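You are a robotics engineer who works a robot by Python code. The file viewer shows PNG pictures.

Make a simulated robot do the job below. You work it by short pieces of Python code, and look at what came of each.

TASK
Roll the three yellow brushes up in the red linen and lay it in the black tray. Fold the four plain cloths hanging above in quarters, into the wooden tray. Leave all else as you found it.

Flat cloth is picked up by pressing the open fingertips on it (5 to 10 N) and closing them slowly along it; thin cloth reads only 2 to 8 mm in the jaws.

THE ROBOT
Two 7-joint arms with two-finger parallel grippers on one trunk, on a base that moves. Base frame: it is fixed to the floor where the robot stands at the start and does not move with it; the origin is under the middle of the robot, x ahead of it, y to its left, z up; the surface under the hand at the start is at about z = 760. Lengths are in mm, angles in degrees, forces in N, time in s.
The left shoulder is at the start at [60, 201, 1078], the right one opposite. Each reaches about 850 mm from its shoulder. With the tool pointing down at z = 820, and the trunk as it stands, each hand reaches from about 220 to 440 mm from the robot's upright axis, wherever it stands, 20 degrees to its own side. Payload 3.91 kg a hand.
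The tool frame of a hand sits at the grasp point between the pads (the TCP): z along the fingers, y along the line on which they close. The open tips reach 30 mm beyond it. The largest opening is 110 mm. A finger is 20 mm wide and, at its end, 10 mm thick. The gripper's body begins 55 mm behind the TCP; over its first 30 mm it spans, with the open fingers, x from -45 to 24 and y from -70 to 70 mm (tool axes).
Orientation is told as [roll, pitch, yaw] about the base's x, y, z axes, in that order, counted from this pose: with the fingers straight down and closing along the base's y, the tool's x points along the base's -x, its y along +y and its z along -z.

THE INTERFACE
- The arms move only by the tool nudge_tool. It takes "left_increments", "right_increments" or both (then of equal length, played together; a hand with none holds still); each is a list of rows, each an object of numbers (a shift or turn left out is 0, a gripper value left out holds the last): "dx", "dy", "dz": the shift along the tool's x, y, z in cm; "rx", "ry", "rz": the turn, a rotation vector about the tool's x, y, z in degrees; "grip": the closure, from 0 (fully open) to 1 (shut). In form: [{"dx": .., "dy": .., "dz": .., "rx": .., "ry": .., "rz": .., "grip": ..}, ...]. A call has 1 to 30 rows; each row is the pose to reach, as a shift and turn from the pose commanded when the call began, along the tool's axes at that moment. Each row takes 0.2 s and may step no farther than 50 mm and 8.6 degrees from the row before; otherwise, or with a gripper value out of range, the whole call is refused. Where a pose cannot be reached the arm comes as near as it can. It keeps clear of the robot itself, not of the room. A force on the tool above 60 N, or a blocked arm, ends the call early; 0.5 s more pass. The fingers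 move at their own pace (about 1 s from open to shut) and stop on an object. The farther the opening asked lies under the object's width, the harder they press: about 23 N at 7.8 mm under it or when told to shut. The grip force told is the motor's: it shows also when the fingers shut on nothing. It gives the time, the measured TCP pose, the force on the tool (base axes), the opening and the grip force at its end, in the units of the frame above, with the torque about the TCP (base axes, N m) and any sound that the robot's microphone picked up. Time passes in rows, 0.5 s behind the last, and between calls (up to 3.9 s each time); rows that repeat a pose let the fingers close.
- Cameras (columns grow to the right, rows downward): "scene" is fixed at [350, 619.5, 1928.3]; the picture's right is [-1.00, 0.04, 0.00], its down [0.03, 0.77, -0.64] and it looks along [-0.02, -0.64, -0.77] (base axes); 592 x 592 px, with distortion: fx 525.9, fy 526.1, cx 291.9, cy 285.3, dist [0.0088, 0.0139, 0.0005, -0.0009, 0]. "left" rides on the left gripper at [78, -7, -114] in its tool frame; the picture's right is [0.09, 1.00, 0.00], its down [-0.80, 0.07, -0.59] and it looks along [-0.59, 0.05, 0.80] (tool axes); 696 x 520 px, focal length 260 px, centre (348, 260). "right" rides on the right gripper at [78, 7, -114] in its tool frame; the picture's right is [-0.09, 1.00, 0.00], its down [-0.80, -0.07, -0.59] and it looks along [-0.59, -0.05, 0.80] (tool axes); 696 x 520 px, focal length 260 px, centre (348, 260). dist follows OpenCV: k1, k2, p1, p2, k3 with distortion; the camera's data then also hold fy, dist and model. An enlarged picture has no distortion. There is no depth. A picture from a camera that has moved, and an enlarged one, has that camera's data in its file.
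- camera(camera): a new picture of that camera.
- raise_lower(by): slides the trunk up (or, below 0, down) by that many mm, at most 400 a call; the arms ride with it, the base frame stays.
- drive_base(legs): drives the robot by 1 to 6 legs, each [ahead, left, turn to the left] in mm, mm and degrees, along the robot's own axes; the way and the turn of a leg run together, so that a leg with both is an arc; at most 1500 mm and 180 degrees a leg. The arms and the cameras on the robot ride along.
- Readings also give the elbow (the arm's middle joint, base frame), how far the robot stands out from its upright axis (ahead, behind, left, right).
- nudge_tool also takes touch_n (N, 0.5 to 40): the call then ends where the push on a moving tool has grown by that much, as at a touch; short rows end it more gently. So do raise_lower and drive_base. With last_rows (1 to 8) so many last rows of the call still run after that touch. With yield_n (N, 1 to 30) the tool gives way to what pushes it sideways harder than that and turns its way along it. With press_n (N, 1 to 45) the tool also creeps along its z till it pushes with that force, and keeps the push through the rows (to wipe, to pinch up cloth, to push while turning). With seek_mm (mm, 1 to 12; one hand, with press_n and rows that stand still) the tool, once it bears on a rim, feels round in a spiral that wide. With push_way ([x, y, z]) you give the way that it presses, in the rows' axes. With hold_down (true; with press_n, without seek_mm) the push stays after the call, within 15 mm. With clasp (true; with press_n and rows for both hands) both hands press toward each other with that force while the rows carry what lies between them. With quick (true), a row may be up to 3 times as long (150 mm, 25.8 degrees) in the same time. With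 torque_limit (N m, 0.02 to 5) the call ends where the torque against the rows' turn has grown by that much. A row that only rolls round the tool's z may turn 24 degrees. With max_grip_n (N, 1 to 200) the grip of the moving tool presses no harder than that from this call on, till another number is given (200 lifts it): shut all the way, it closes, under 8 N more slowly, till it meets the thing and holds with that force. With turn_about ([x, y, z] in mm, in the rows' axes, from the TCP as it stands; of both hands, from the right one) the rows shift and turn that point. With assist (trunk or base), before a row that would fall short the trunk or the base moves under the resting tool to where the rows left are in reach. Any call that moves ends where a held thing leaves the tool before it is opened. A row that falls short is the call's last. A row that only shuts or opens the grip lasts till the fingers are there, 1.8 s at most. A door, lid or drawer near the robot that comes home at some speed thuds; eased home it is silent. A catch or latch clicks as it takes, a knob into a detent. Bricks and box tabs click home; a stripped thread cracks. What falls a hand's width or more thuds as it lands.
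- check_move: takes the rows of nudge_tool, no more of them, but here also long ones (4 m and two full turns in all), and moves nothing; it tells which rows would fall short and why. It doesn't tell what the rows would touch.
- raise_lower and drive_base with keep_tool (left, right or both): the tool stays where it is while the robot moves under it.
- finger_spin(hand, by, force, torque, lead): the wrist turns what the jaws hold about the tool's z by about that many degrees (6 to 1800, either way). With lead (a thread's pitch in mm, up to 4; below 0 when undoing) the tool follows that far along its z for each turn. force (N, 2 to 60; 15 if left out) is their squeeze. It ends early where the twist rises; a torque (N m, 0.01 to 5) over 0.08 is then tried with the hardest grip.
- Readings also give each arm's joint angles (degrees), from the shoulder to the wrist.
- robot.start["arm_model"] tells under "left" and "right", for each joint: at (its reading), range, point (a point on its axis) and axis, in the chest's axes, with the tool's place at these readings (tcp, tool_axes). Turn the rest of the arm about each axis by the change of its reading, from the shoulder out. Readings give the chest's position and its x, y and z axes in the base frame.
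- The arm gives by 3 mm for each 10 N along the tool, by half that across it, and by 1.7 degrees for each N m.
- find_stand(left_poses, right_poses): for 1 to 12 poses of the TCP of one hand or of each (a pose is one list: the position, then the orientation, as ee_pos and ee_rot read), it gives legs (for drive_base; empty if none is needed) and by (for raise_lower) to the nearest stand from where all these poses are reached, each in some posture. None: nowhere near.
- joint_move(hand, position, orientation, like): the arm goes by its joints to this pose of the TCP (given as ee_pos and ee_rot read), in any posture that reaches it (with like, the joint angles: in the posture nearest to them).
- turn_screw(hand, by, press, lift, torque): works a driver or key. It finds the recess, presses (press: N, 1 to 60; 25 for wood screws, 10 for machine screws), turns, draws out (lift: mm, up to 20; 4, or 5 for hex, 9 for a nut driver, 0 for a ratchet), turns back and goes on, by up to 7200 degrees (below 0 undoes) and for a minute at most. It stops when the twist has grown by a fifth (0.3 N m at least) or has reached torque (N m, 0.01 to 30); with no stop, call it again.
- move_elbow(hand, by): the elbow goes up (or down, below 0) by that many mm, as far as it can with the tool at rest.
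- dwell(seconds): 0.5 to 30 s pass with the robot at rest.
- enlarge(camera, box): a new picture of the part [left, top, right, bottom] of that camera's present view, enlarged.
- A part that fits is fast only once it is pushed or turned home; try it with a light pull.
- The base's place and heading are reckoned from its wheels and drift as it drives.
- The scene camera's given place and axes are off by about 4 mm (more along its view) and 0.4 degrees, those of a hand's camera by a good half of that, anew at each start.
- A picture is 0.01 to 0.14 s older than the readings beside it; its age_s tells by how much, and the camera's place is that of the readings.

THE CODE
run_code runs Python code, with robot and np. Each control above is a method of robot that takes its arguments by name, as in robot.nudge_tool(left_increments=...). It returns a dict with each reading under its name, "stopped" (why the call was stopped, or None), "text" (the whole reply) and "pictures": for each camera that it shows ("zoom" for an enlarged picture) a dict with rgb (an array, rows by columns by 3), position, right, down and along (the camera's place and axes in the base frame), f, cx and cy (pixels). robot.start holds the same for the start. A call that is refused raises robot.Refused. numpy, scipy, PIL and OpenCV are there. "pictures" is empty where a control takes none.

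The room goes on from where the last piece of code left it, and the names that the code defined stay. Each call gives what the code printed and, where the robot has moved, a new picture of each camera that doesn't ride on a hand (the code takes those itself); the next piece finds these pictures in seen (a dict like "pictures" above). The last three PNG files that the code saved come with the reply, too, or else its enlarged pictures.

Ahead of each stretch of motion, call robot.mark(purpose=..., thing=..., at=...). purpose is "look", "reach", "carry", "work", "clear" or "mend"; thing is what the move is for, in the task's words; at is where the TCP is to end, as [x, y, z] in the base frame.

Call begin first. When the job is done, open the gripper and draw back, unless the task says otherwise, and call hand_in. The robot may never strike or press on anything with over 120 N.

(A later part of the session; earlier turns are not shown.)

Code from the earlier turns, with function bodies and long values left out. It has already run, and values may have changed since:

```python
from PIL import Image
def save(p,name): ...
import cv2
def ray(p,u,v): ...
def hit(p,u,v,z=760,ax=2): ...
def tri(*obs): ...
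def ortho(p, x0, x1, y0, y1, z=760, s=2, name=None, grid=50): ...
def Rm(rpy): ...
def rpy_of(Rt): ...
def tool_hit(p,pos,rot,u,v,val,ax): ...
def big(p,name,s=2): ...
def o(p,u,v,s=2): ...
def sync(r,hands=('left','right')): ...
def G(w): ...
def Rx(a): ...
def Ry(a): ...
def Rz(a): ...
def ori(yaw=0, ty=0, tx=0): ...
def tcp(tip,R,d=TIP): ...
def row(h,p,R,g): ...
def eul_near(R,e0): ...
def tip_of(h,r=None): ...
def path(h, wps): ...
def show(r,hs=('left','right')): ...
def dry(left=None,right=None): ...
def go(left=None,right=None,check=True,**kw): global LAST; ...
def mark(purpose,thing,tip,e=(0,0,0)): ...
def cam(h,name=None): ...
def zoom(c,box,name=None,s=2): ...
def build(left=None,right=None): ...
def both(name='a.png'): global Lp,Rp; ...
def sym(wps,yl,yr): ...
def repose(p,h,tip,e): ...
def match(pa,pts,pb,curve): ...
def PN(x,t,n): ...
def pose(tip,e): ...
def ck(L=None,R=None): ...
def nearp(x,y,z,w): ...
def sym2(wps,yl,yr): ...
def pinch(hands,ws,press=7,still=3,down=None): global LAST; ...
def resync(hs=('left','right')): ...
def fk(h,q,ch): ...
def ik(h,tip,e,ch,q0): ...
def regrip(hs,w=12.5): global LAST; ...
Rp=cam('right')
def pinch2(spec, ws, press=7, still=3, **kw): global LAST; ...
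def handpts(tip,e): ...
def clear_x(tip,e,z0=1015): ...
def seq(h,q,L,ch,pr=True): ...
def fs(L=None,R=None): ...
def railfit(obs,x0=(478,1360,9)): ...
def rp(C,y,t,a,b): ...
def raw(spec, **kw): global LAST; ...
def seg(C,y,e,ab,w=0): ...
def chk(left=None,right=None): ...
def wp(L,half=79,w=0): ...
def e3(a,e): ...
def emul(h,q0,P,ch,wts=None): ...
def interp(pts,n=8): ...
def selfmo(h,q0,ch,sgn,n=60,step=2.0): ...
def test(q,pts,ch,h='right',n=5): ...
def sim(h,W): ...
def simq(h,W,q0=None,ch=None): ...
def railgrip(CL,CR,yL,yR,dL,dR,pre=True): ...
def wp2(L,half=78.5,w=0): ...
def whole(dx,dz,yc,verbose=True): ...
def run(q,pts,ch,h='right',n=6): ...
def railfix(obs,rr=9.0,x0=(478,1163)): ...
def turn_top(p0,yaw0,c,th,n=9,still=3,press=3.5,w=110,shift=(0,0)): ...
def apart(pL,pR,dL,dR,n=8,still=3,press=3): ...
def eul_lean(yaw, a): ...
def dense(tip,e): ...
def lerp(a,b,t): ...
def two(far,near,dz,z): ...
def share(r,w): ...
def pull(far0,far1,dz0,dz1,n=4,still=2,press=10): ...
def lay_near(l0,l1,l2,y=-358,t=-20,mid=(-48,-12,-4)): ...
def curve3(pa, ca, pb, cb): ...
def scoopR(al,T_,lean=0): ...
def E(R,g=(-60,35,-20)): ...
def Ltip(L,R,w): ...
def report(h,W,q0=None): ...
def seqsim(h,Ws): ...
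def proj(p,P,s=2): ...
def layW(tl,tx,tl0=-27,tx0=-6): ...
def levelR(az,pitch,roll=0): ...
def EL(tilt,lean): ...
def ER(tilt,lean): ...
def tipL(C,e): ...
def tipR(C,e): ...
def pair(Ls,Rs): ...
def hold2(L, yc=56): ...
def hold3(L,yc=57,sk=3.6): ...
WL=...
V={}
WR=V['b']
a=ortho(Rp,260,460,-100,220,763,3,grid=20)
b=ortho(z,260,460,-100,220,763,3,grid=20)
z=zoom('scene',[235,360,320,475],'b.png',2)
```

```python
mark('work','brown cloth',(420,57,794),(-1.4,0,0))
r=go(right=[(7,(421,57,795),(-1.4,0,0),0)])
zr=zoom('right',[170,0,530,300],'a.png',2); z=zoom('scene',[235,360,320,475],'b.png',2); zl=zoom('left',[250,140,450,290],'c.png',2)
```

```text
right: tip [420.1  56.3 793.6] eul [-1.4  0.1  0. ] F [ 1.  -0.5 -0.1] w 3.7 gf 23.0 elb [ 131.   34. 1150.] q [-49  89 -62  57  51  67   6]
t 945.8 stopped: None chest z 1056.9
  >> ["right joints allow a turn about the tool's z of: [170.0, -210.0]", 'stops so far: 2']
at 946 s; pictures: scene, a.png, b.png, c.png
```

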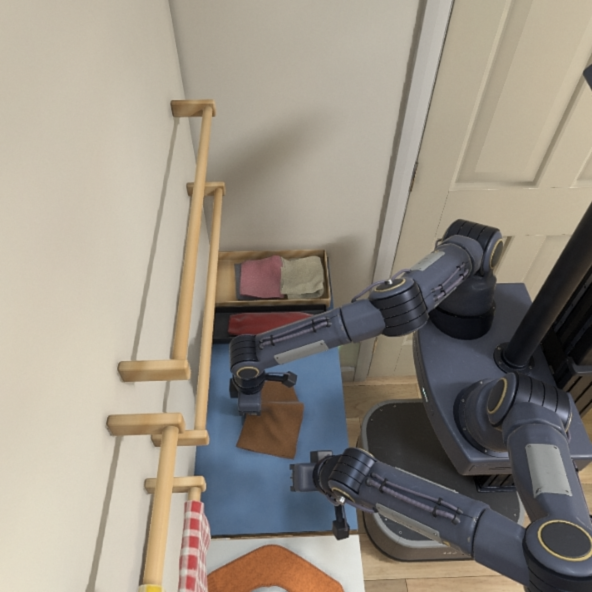

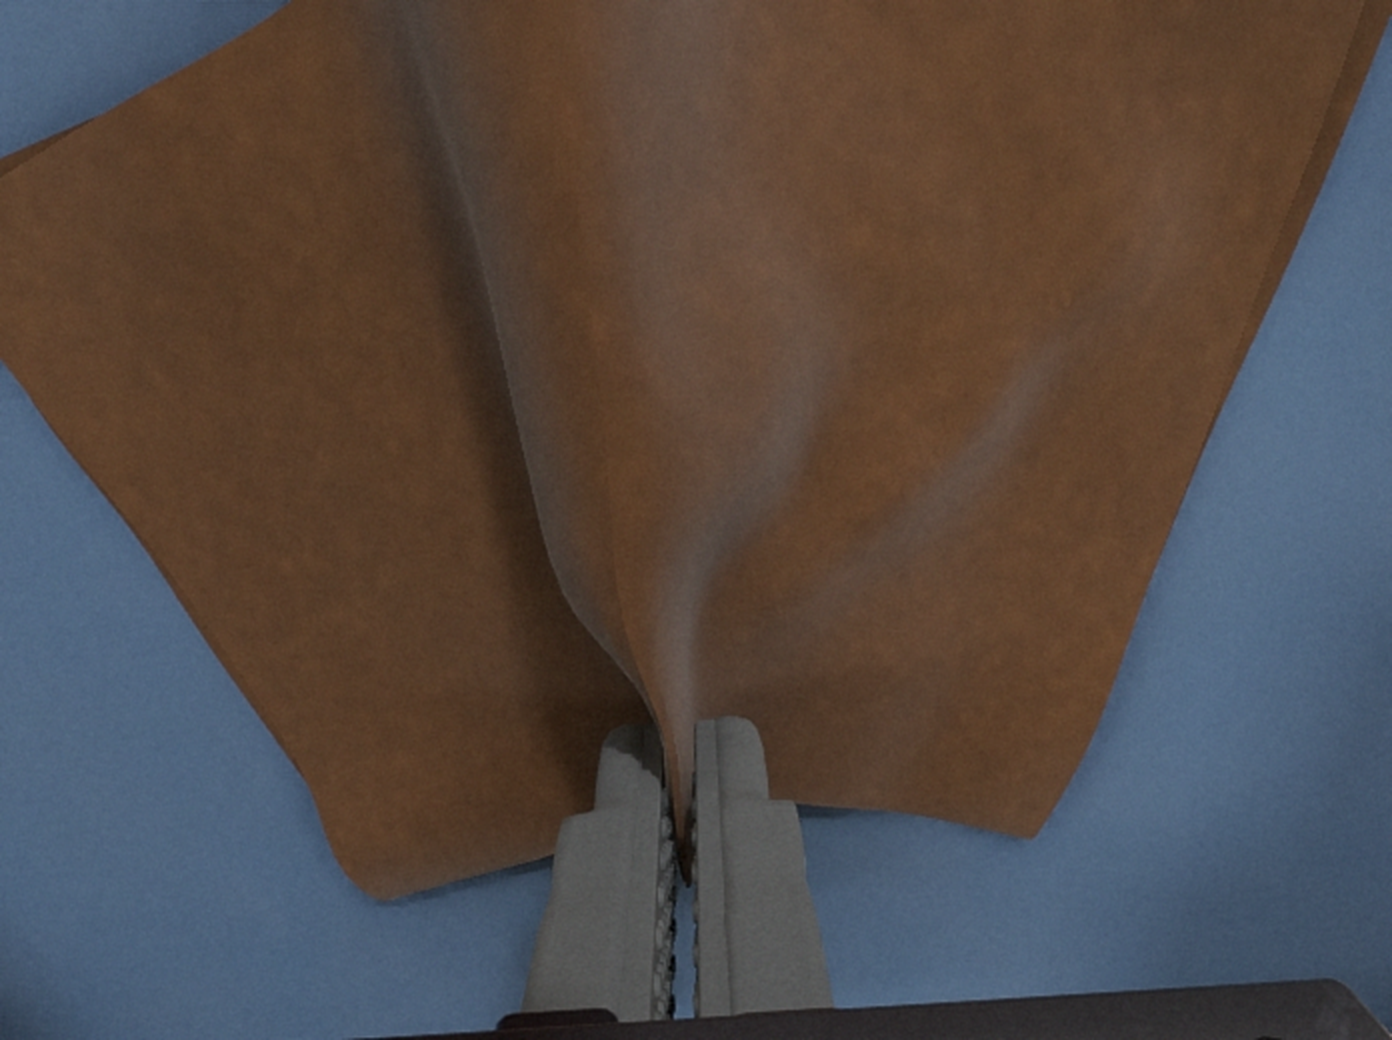

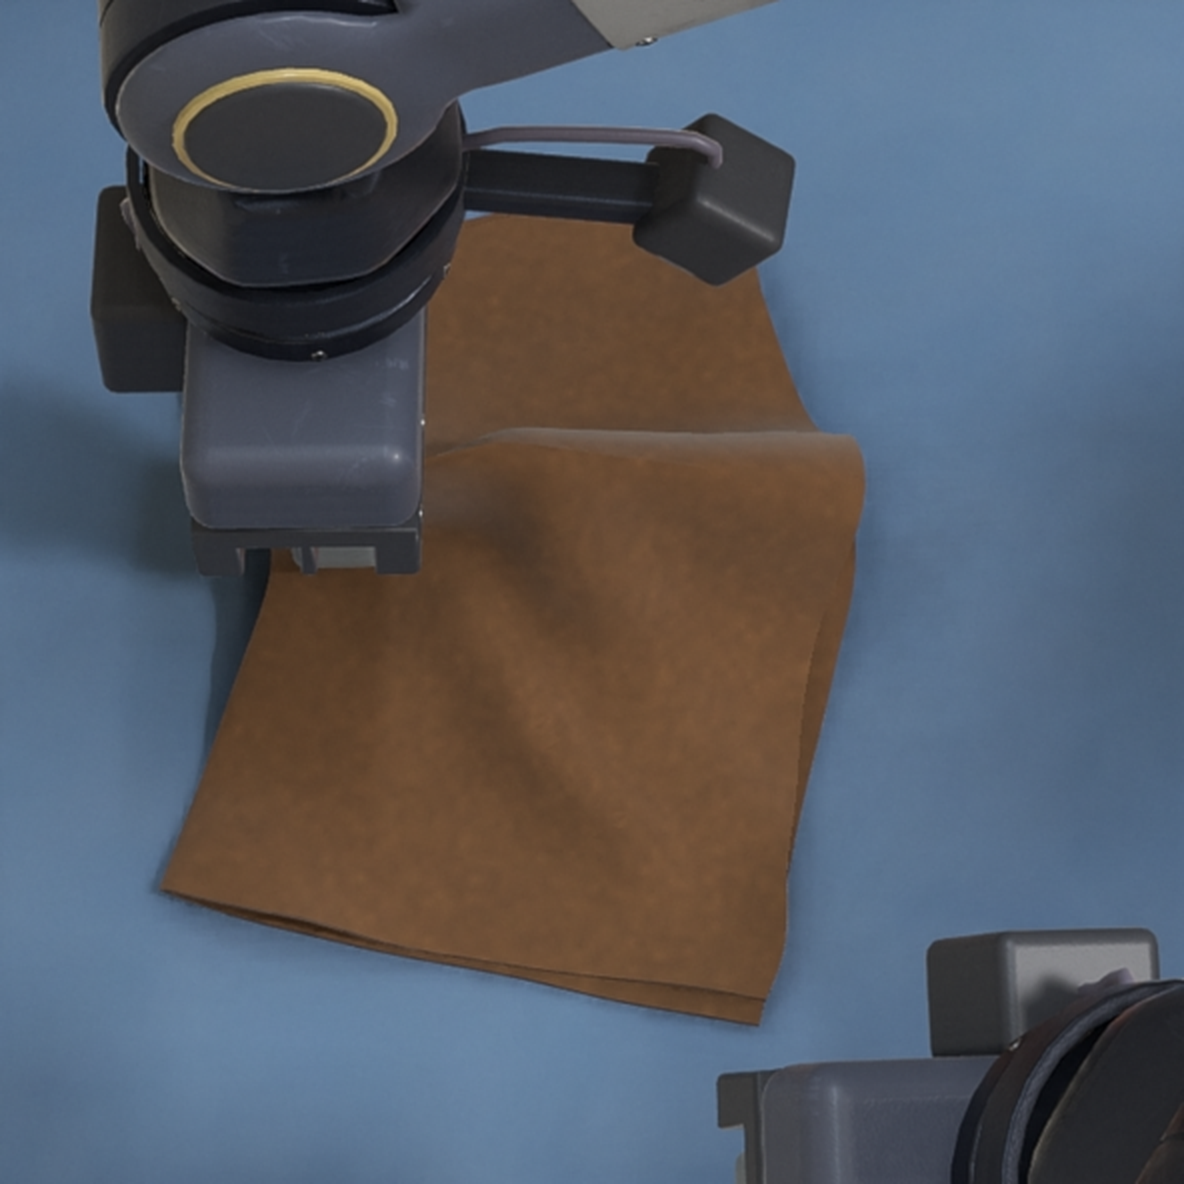

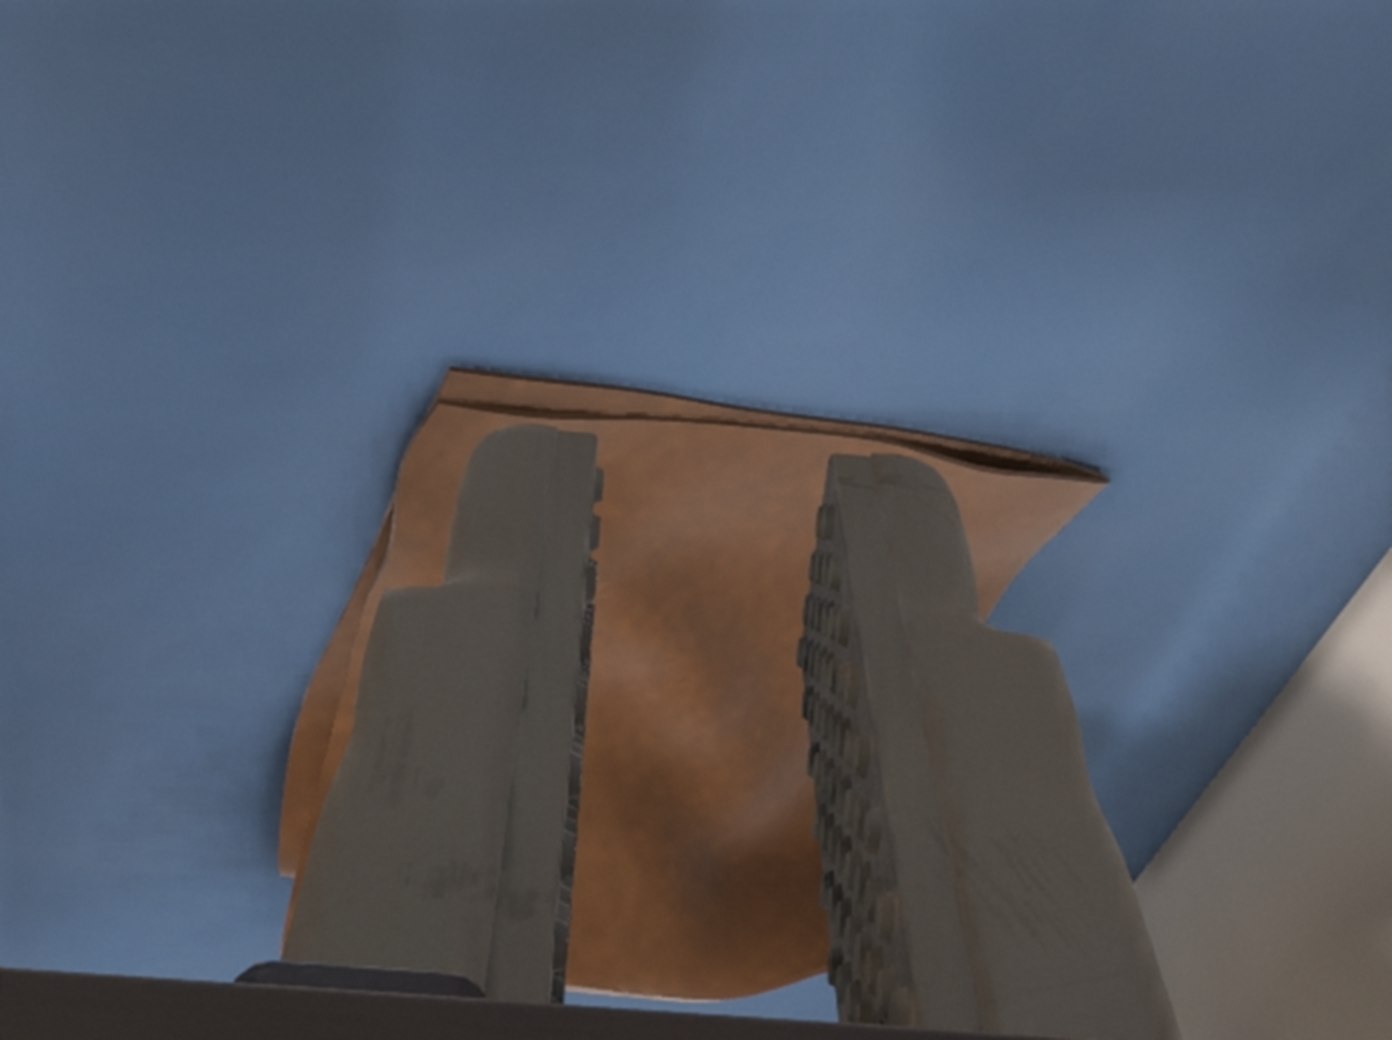

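```python
both('c.png')
print('crR',hit(*o(zr,378,898),768),'crL',hit(*o(zr,1033,837),768),tri(o(zr,1033,837),o(z,161,887)),tri(o(zl,1109,481),o(z,161,887)))
print('hemL top',tri(o(zl,440,402),o(z,765,997)),'bot',tri(o(zl,451,368),o(z,760,1024)))
curve3(z,[(470,440),(560,447),(610,455),(660,462)],zr,[(672,760),(650,690),(625,620),(612,540),(603,450),(592,320),(585,200),(575,50)])
print('apex',hit(*o(zr,687,886),57,1))
a=ortho(Rp,270,480,-70,180,764,4,grid=20); Image.fromarray(a).save('a.png')
im=zr['rgb'].astype(float); g=im.mean(2); g=cv2.GaussianBlur(g,(0,0),1.2); gx=cv2.Sobel(g,cv2.CV_64F,1,0,ksize=3); Image.fromarray(cv2.resize(np.clip(128+gx*12,0,255).astype(np.uint8),None,fx=2,fy=2)).save('b.png')
```

```text
crR [457.9 -20.5 768. ] crL [458.1 128.3 768. ] (array([459.6, 128.5, 766.7]), [0.7, 0.7]) (array([462.2, 128.7, 762.5]), [2.8, 2.8])
hemL top (array([329. , 155.2, 756.5]), [2.2, 2.2]) bot (array([330.4, 160.9, 755.3]), [2.3, 2.3])
(470, 440) [388.8  55.  831.3] [0.0, 0.0] [652. 698.]
(560, 447) [369.1  52.2 821. ] [0.0, 0.0] [609. 513.]
(610, 455) [358.   52.5 817. ] [0.0, 0.0] [599. 404.]
(660, 462) [346.9  53.2 814.2] [0.0, 0.0] [590. 288.]
apex [409.7  57.  842.9]
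at 946 s; pictures: c.png, a.png, b.png
```

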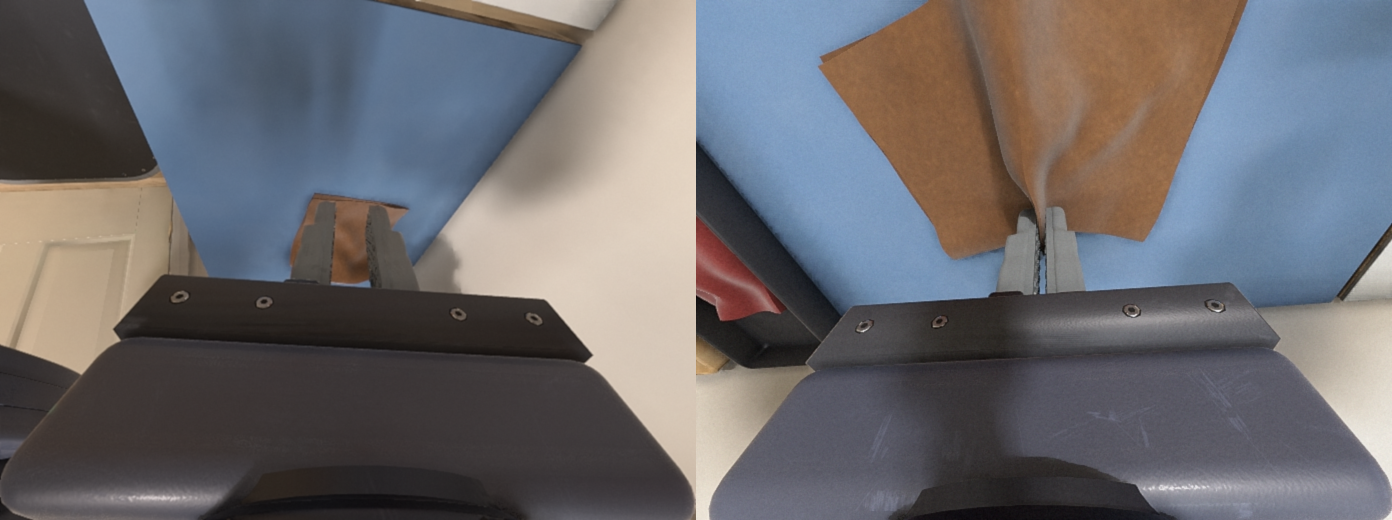

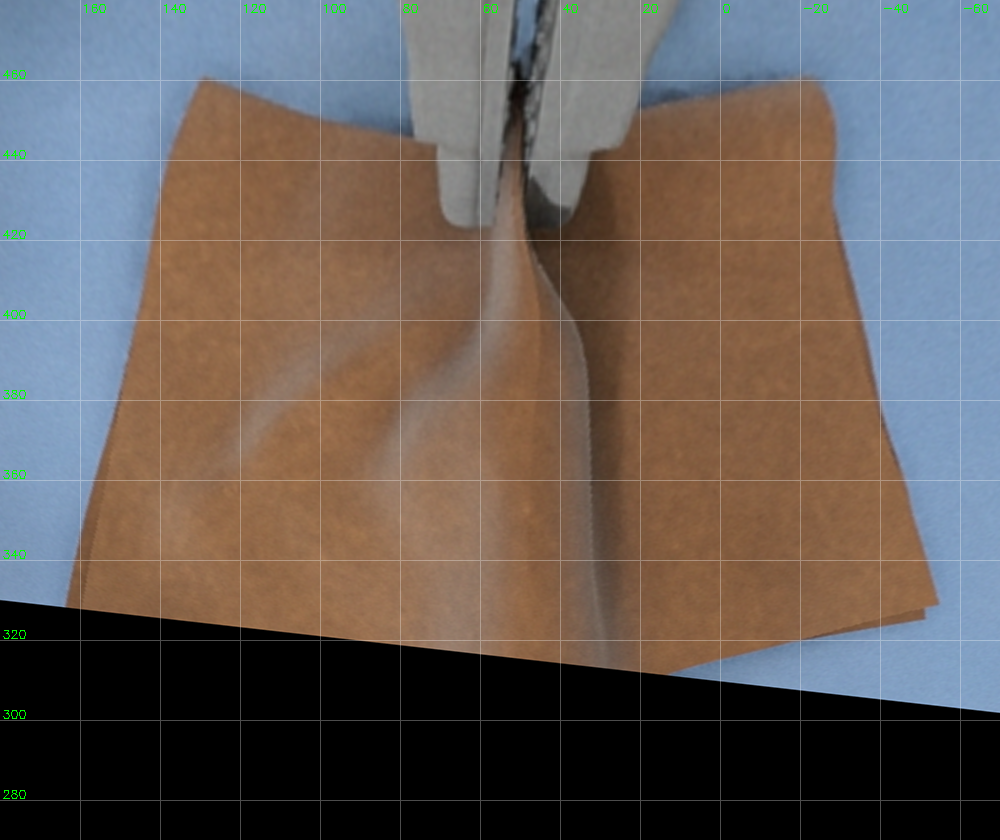

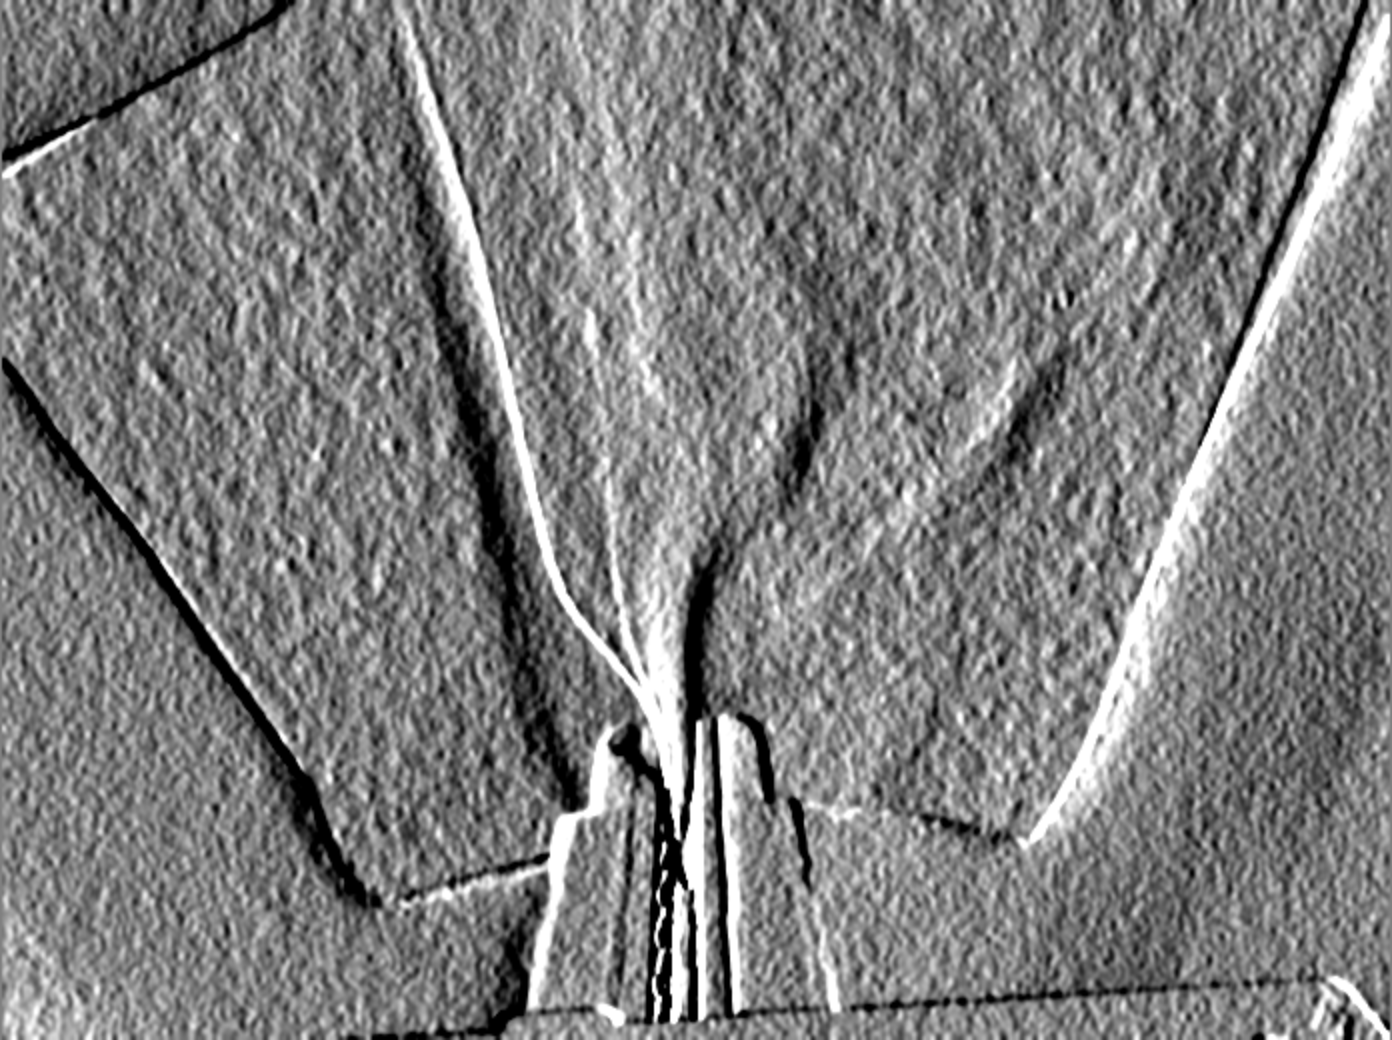

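```python
print('hem end',hit(*o(z,865,470),55,1))
mark('reach','brown cloth',(366,55,790),(0,0,0))
r=go(right=[(3,(420,56.5,795),(-1.4,0,0),36),(3,(402,56,794),(-1,0,0),56),(5,(367,56,792),(0,0,0),56)])
zr=zoom('right',[170,0,530,300],'a.png',2); z=zoom('scene',[235,360,320,475],'b.png',2); zl=zoom('left',[250,140,450,290],'c.png',2)
```

```text
hem end [300.9  55.  810.5]
right: tip [366.3  55.4 790.4] eul [ 0. -0.  0.] F [ 1.2 -0.6  0.2] w 55.8 gf 0.0 elb [  91.   54. 1179.] q [-57  86 -60  73  53  61   0]
t 949.5 stopped: None chest z 1057.1
  >> ["right joints allow a turn about the tool's z of: [180.0, -230.0]", 'stops so far: 2']
at 949 s; pictures: scene, a.png, b.png, c.png
```

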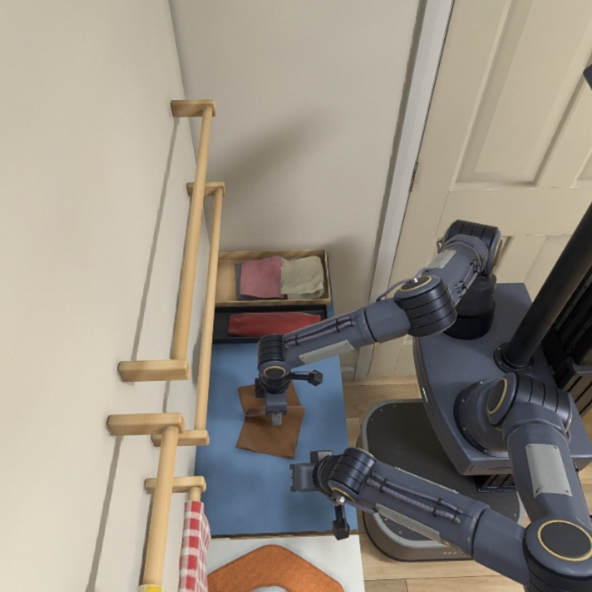

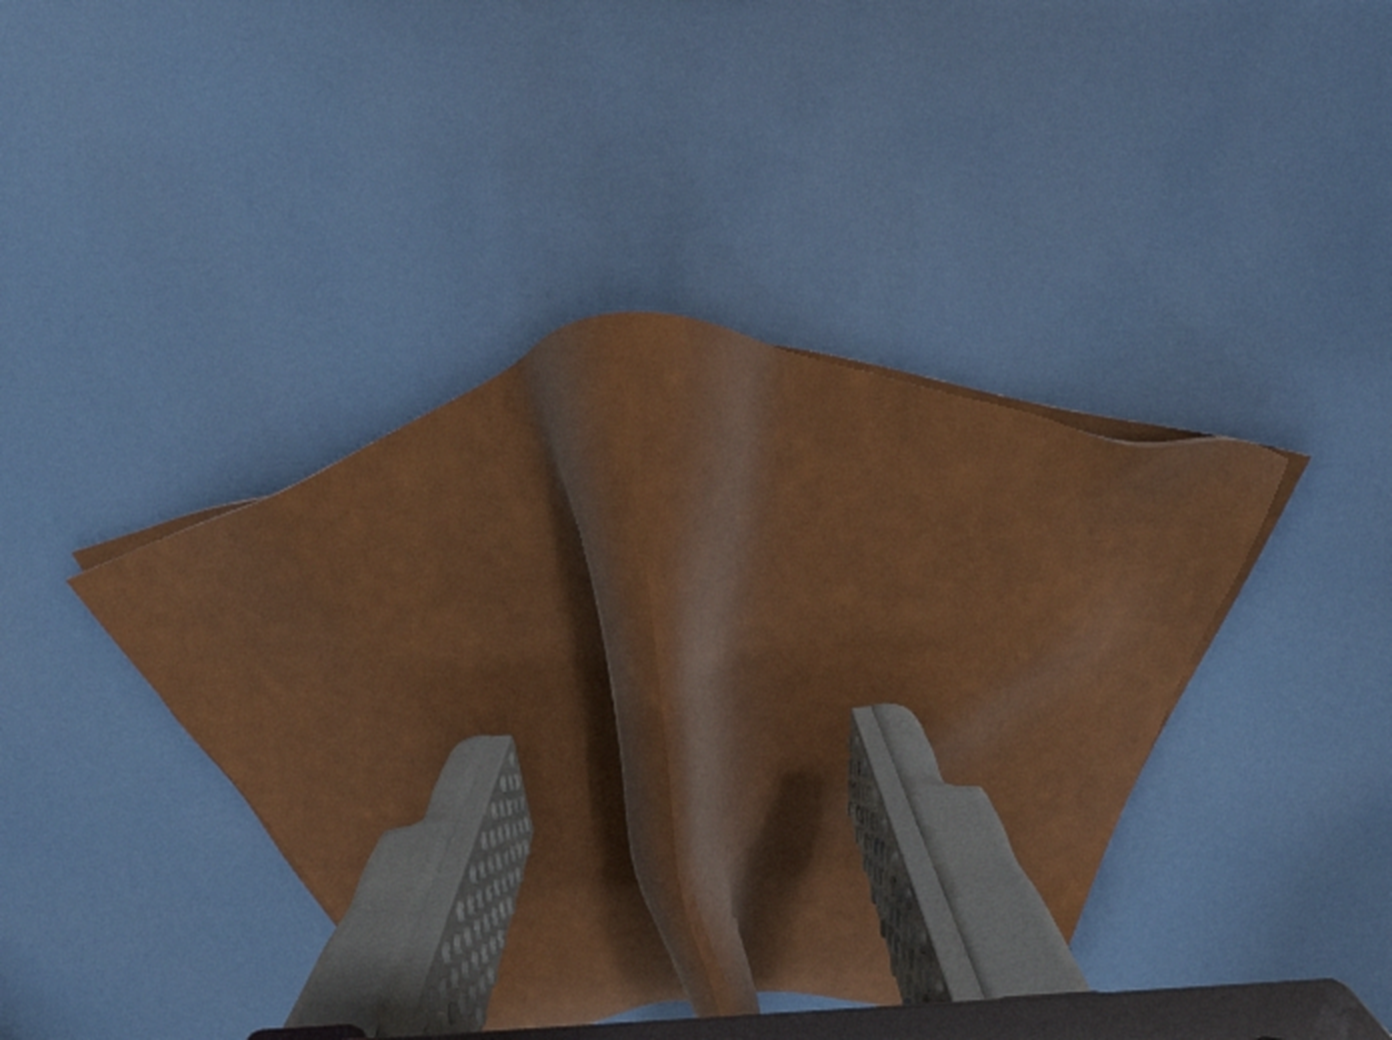

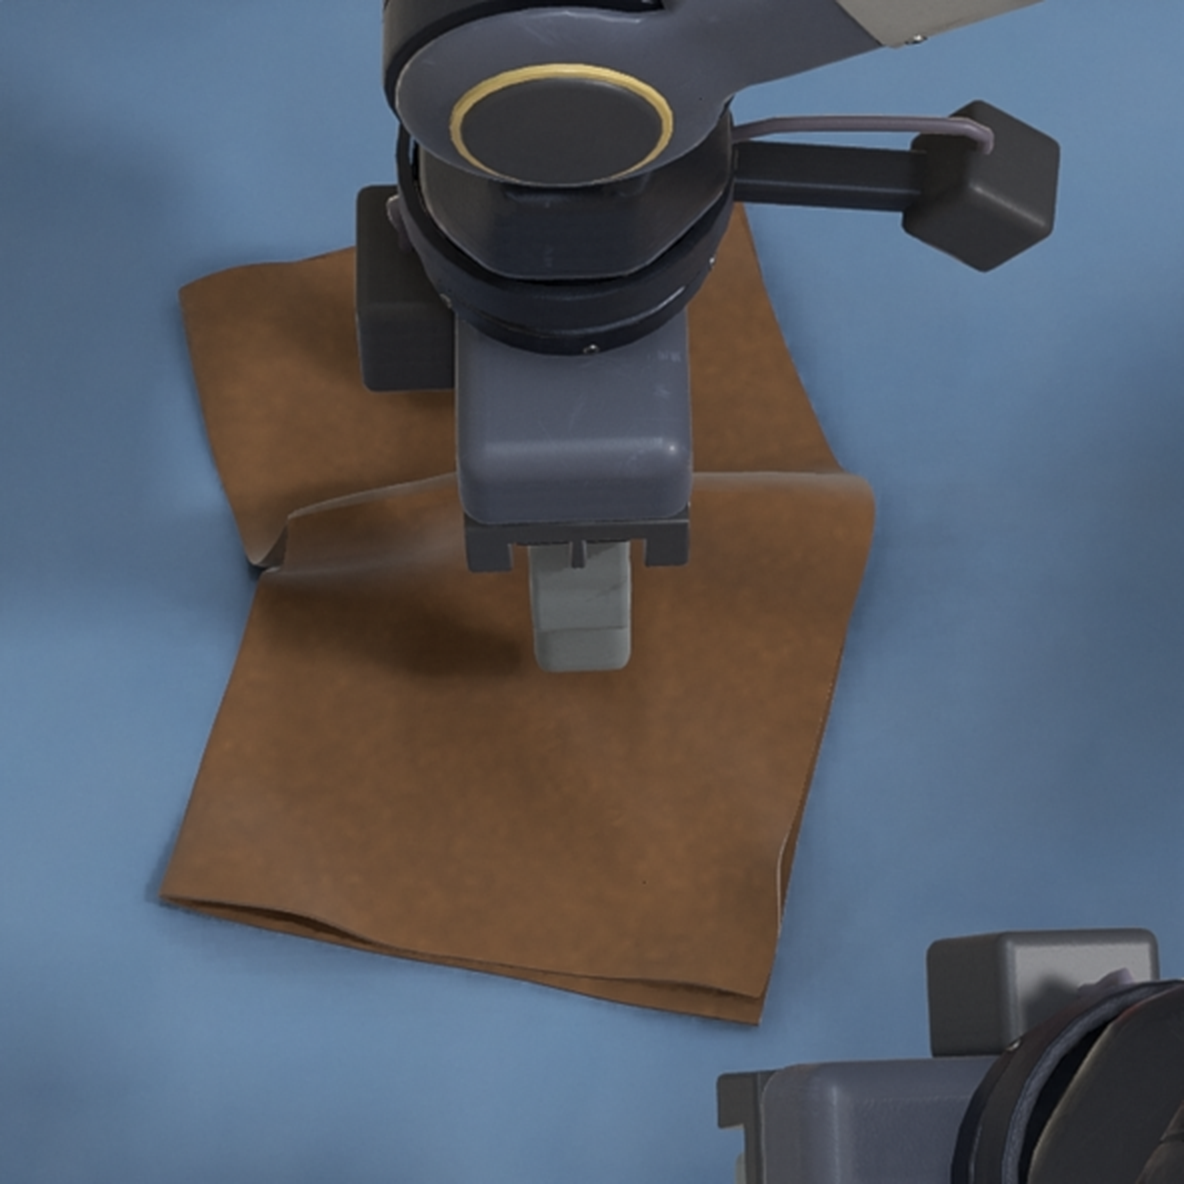

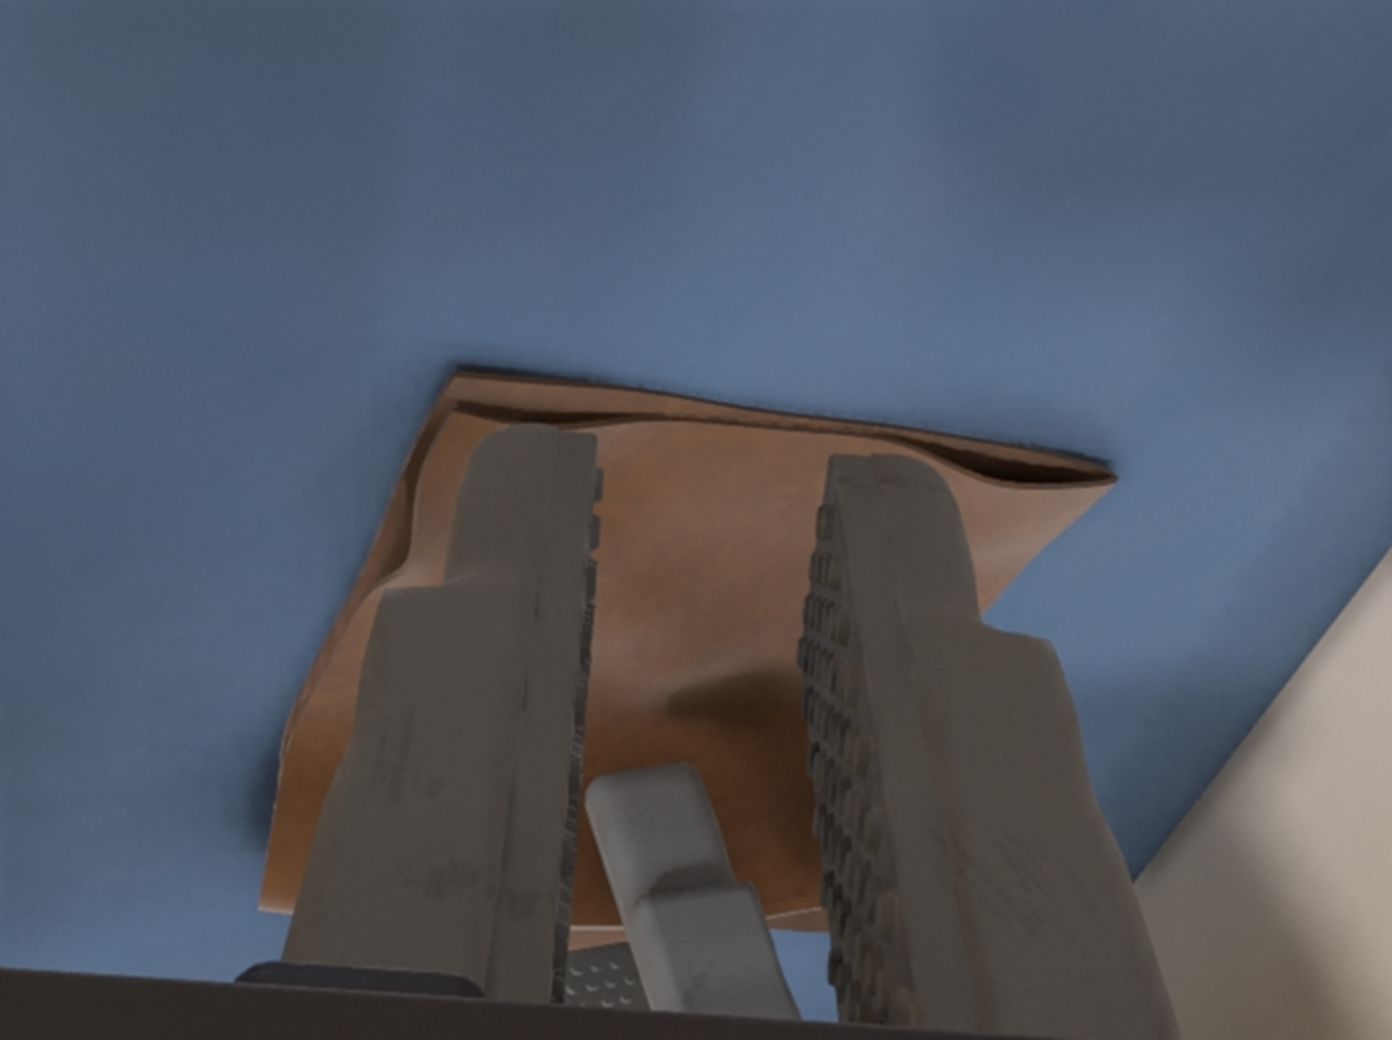

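```python
print('hem end',tri(o(z,870,485),o(zr,640,313)),tri(o(zl,260,908),o(zr,640,313)))
print('crease apex',hit(*o(z,290,515),56,1),hit(*o(z,290,515),60,1))
curve3(zl,[(270,909),(570,925),(620,925),(775,918),(820,908)],zr,[(640,313),(645,450),(652,580),(662,700),(675,820),(690,910),(715,1010)])
for nm,uv in dict(Rtop=(67,580),Rbot=(73,552),Ltop=(1287,462),Lbot=(1310,457),Rmid=(250,800),Lmid=(1130,805),Lmid2=(1195,665)).items(): print(nm,hit(*o(zr,*uv),763.5))
```

```text
hem end (array([297.9,  54.9, 802.1]), [1.7, 1.7]) (array([298.2,  54.5, 783.3]), [0.9, 0.9])
crease apex [430.6  56.  800. ] [430.1  60.  808.1]
(270, 909) [300.9  54.2 783.6] [0.0, 0.0] [641. 343.]
(570, 925) [358.   52.3 796.4] [0.0, 0.0] [667. 749.]
(620, 925) [367.9  52.4 798.2] [0.1, 0.1] [673. 805.]
(775, 918) [399.3  55.1 803.9] [0.0, 0.0] [703. 964.]
(820, 908) [409.   56.1 803.7] [0.1, 0.1] [ 712. 1000.]
Rtop [330.5 -56.8 763.5]
Rbot [325.8 -53.2 763.5]
Ltop [329.6 162.1 763.5]
Lbot [329.1 165.8 763.5]
Rmid [378.8 -40.7 763.5]
Lmid [397.  149.1 763.5]
Lmid2 [365.6 155.3 763.5]
at 949 s; pictures: none, as the robot has not moved
```

```python
mark('reach','brown cloth',(365,55,769),(0,0,0))
r=go(right=[(4,(365.5,55.6,770.5),(0,0,0),46),(7,None,None,4),(1,None,None,0),(1,None,None,0)])
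zr=zoom('right',[170,0,530,300],'a.png',2); z=zoom('scene',[235,360,320,475],'b.png',2)
```

```text
right: tip [365.2  54.7 768.9] eul [ 0.1 -0.1  0.1] F [ 1.1 -0.3  1.1] w 4.4 gf 3.6 elb [  97.   55. 1168.] q [-56  87 -58  72  54  58  -1]
t 958.6 stopped: None chest z 1057.1
  >> ['left_mean force: [-0.13, 0.27, -0.11]', 'right_mean force: [1.16, -0.42, 0.74]', "right joints allow a turn about the tool's z of: [180.0, -230.0]", 'stops so far: 2']
at 959 s; pictures: scene, a.png, b.png
```

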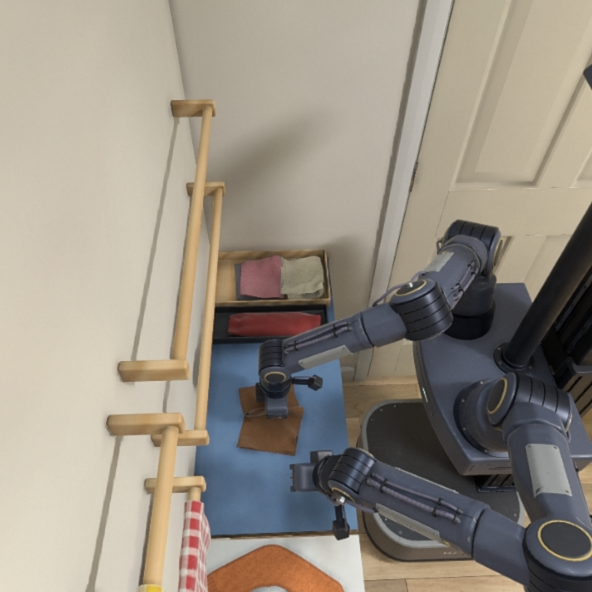

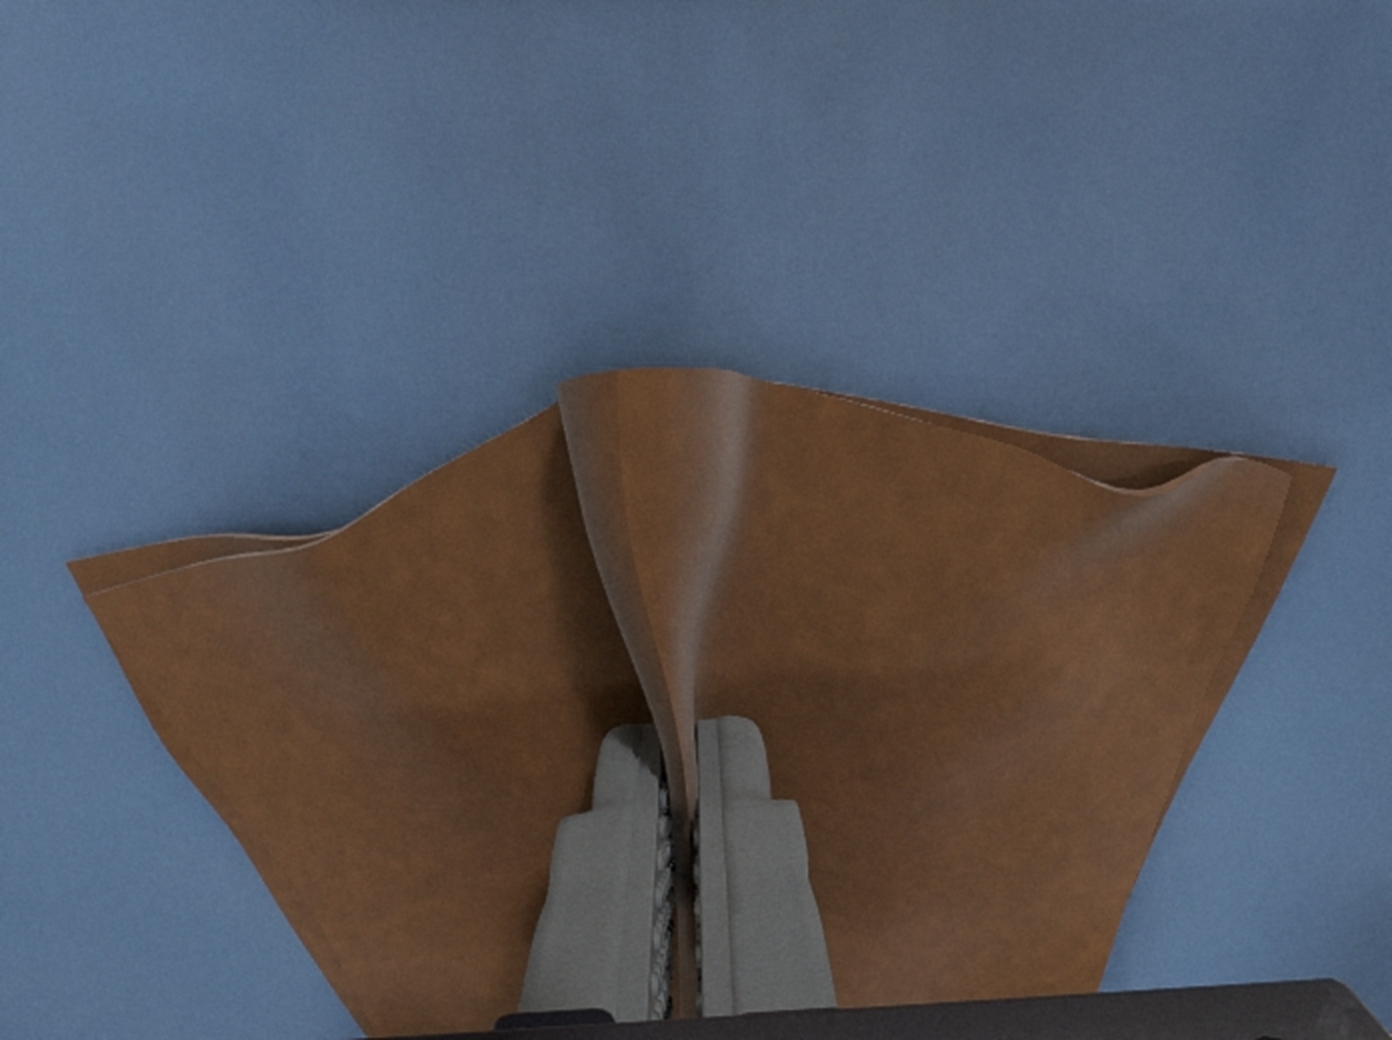

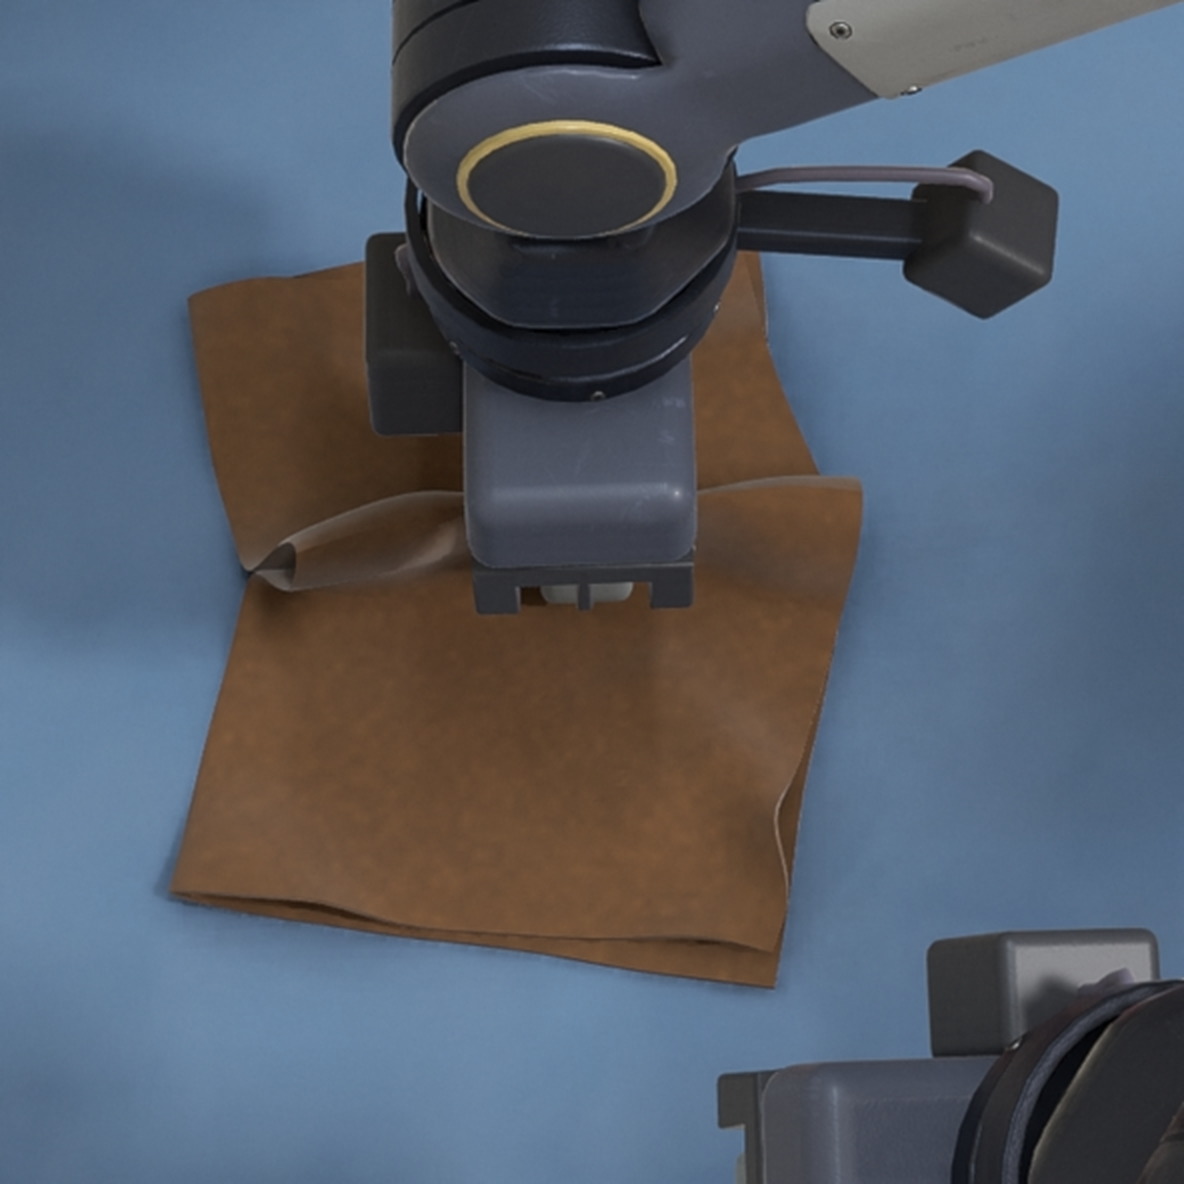

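```python
q=robot.camera(camera='right'); print({k:q[k] for k in q if k in ('time_s','right_width','right_grasp_force')}); print(q['text'][:600])
```

```text
{}
taken
at 959 s; pictures: none, as the robot has not moved
```

```python
q=robot.dwell(seconds=0.5); print(q['right_width'],q['right_grasp_force'],q['time_s'])
```

```text
4.4 3.6 959.1
at 959 s; pictures: scene
```

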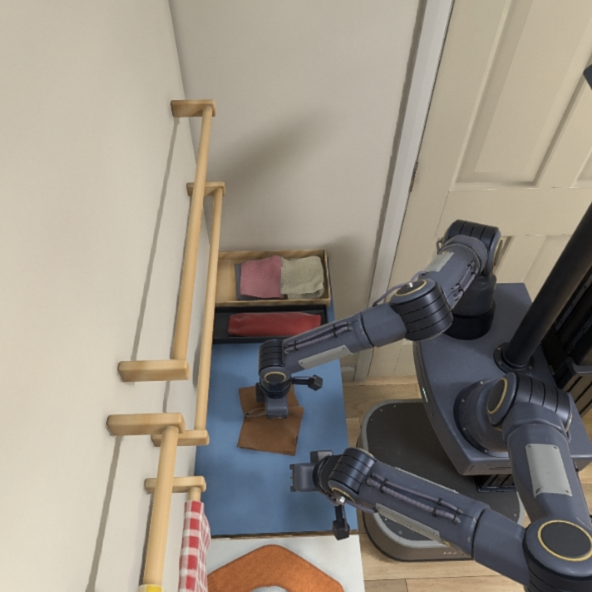

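```python
mark('mend','brown cloth',(365,55,769),(0,0,0))
r=go(right=[(1,None,None,13),(1,None,None,0),(1,None,None,0)])
zr=zoom('right',[170,0,530,300],'a.png',2)
```

```text
right: tip [365.3  55.  769.5] eul [0.1 0.2 0.4] F [ 0.9 -0.1  1.3] w 3.7 gf 22.8 elb [  98.   54. 1169.] q [-56  87 -58  72  54  59  -1]
t 965.5 stopped: None chest z 1057.1
  >> ['left_mean force: [-0.13, 0.29, -0.09]', 'right_mean force: [1.09, -0.5, 0.47]', "right joints allow a turn about the tool's z of: [180.0, -230.0]", 'stops so far: 2']
at 966 s; pictures: scene, a.png
```

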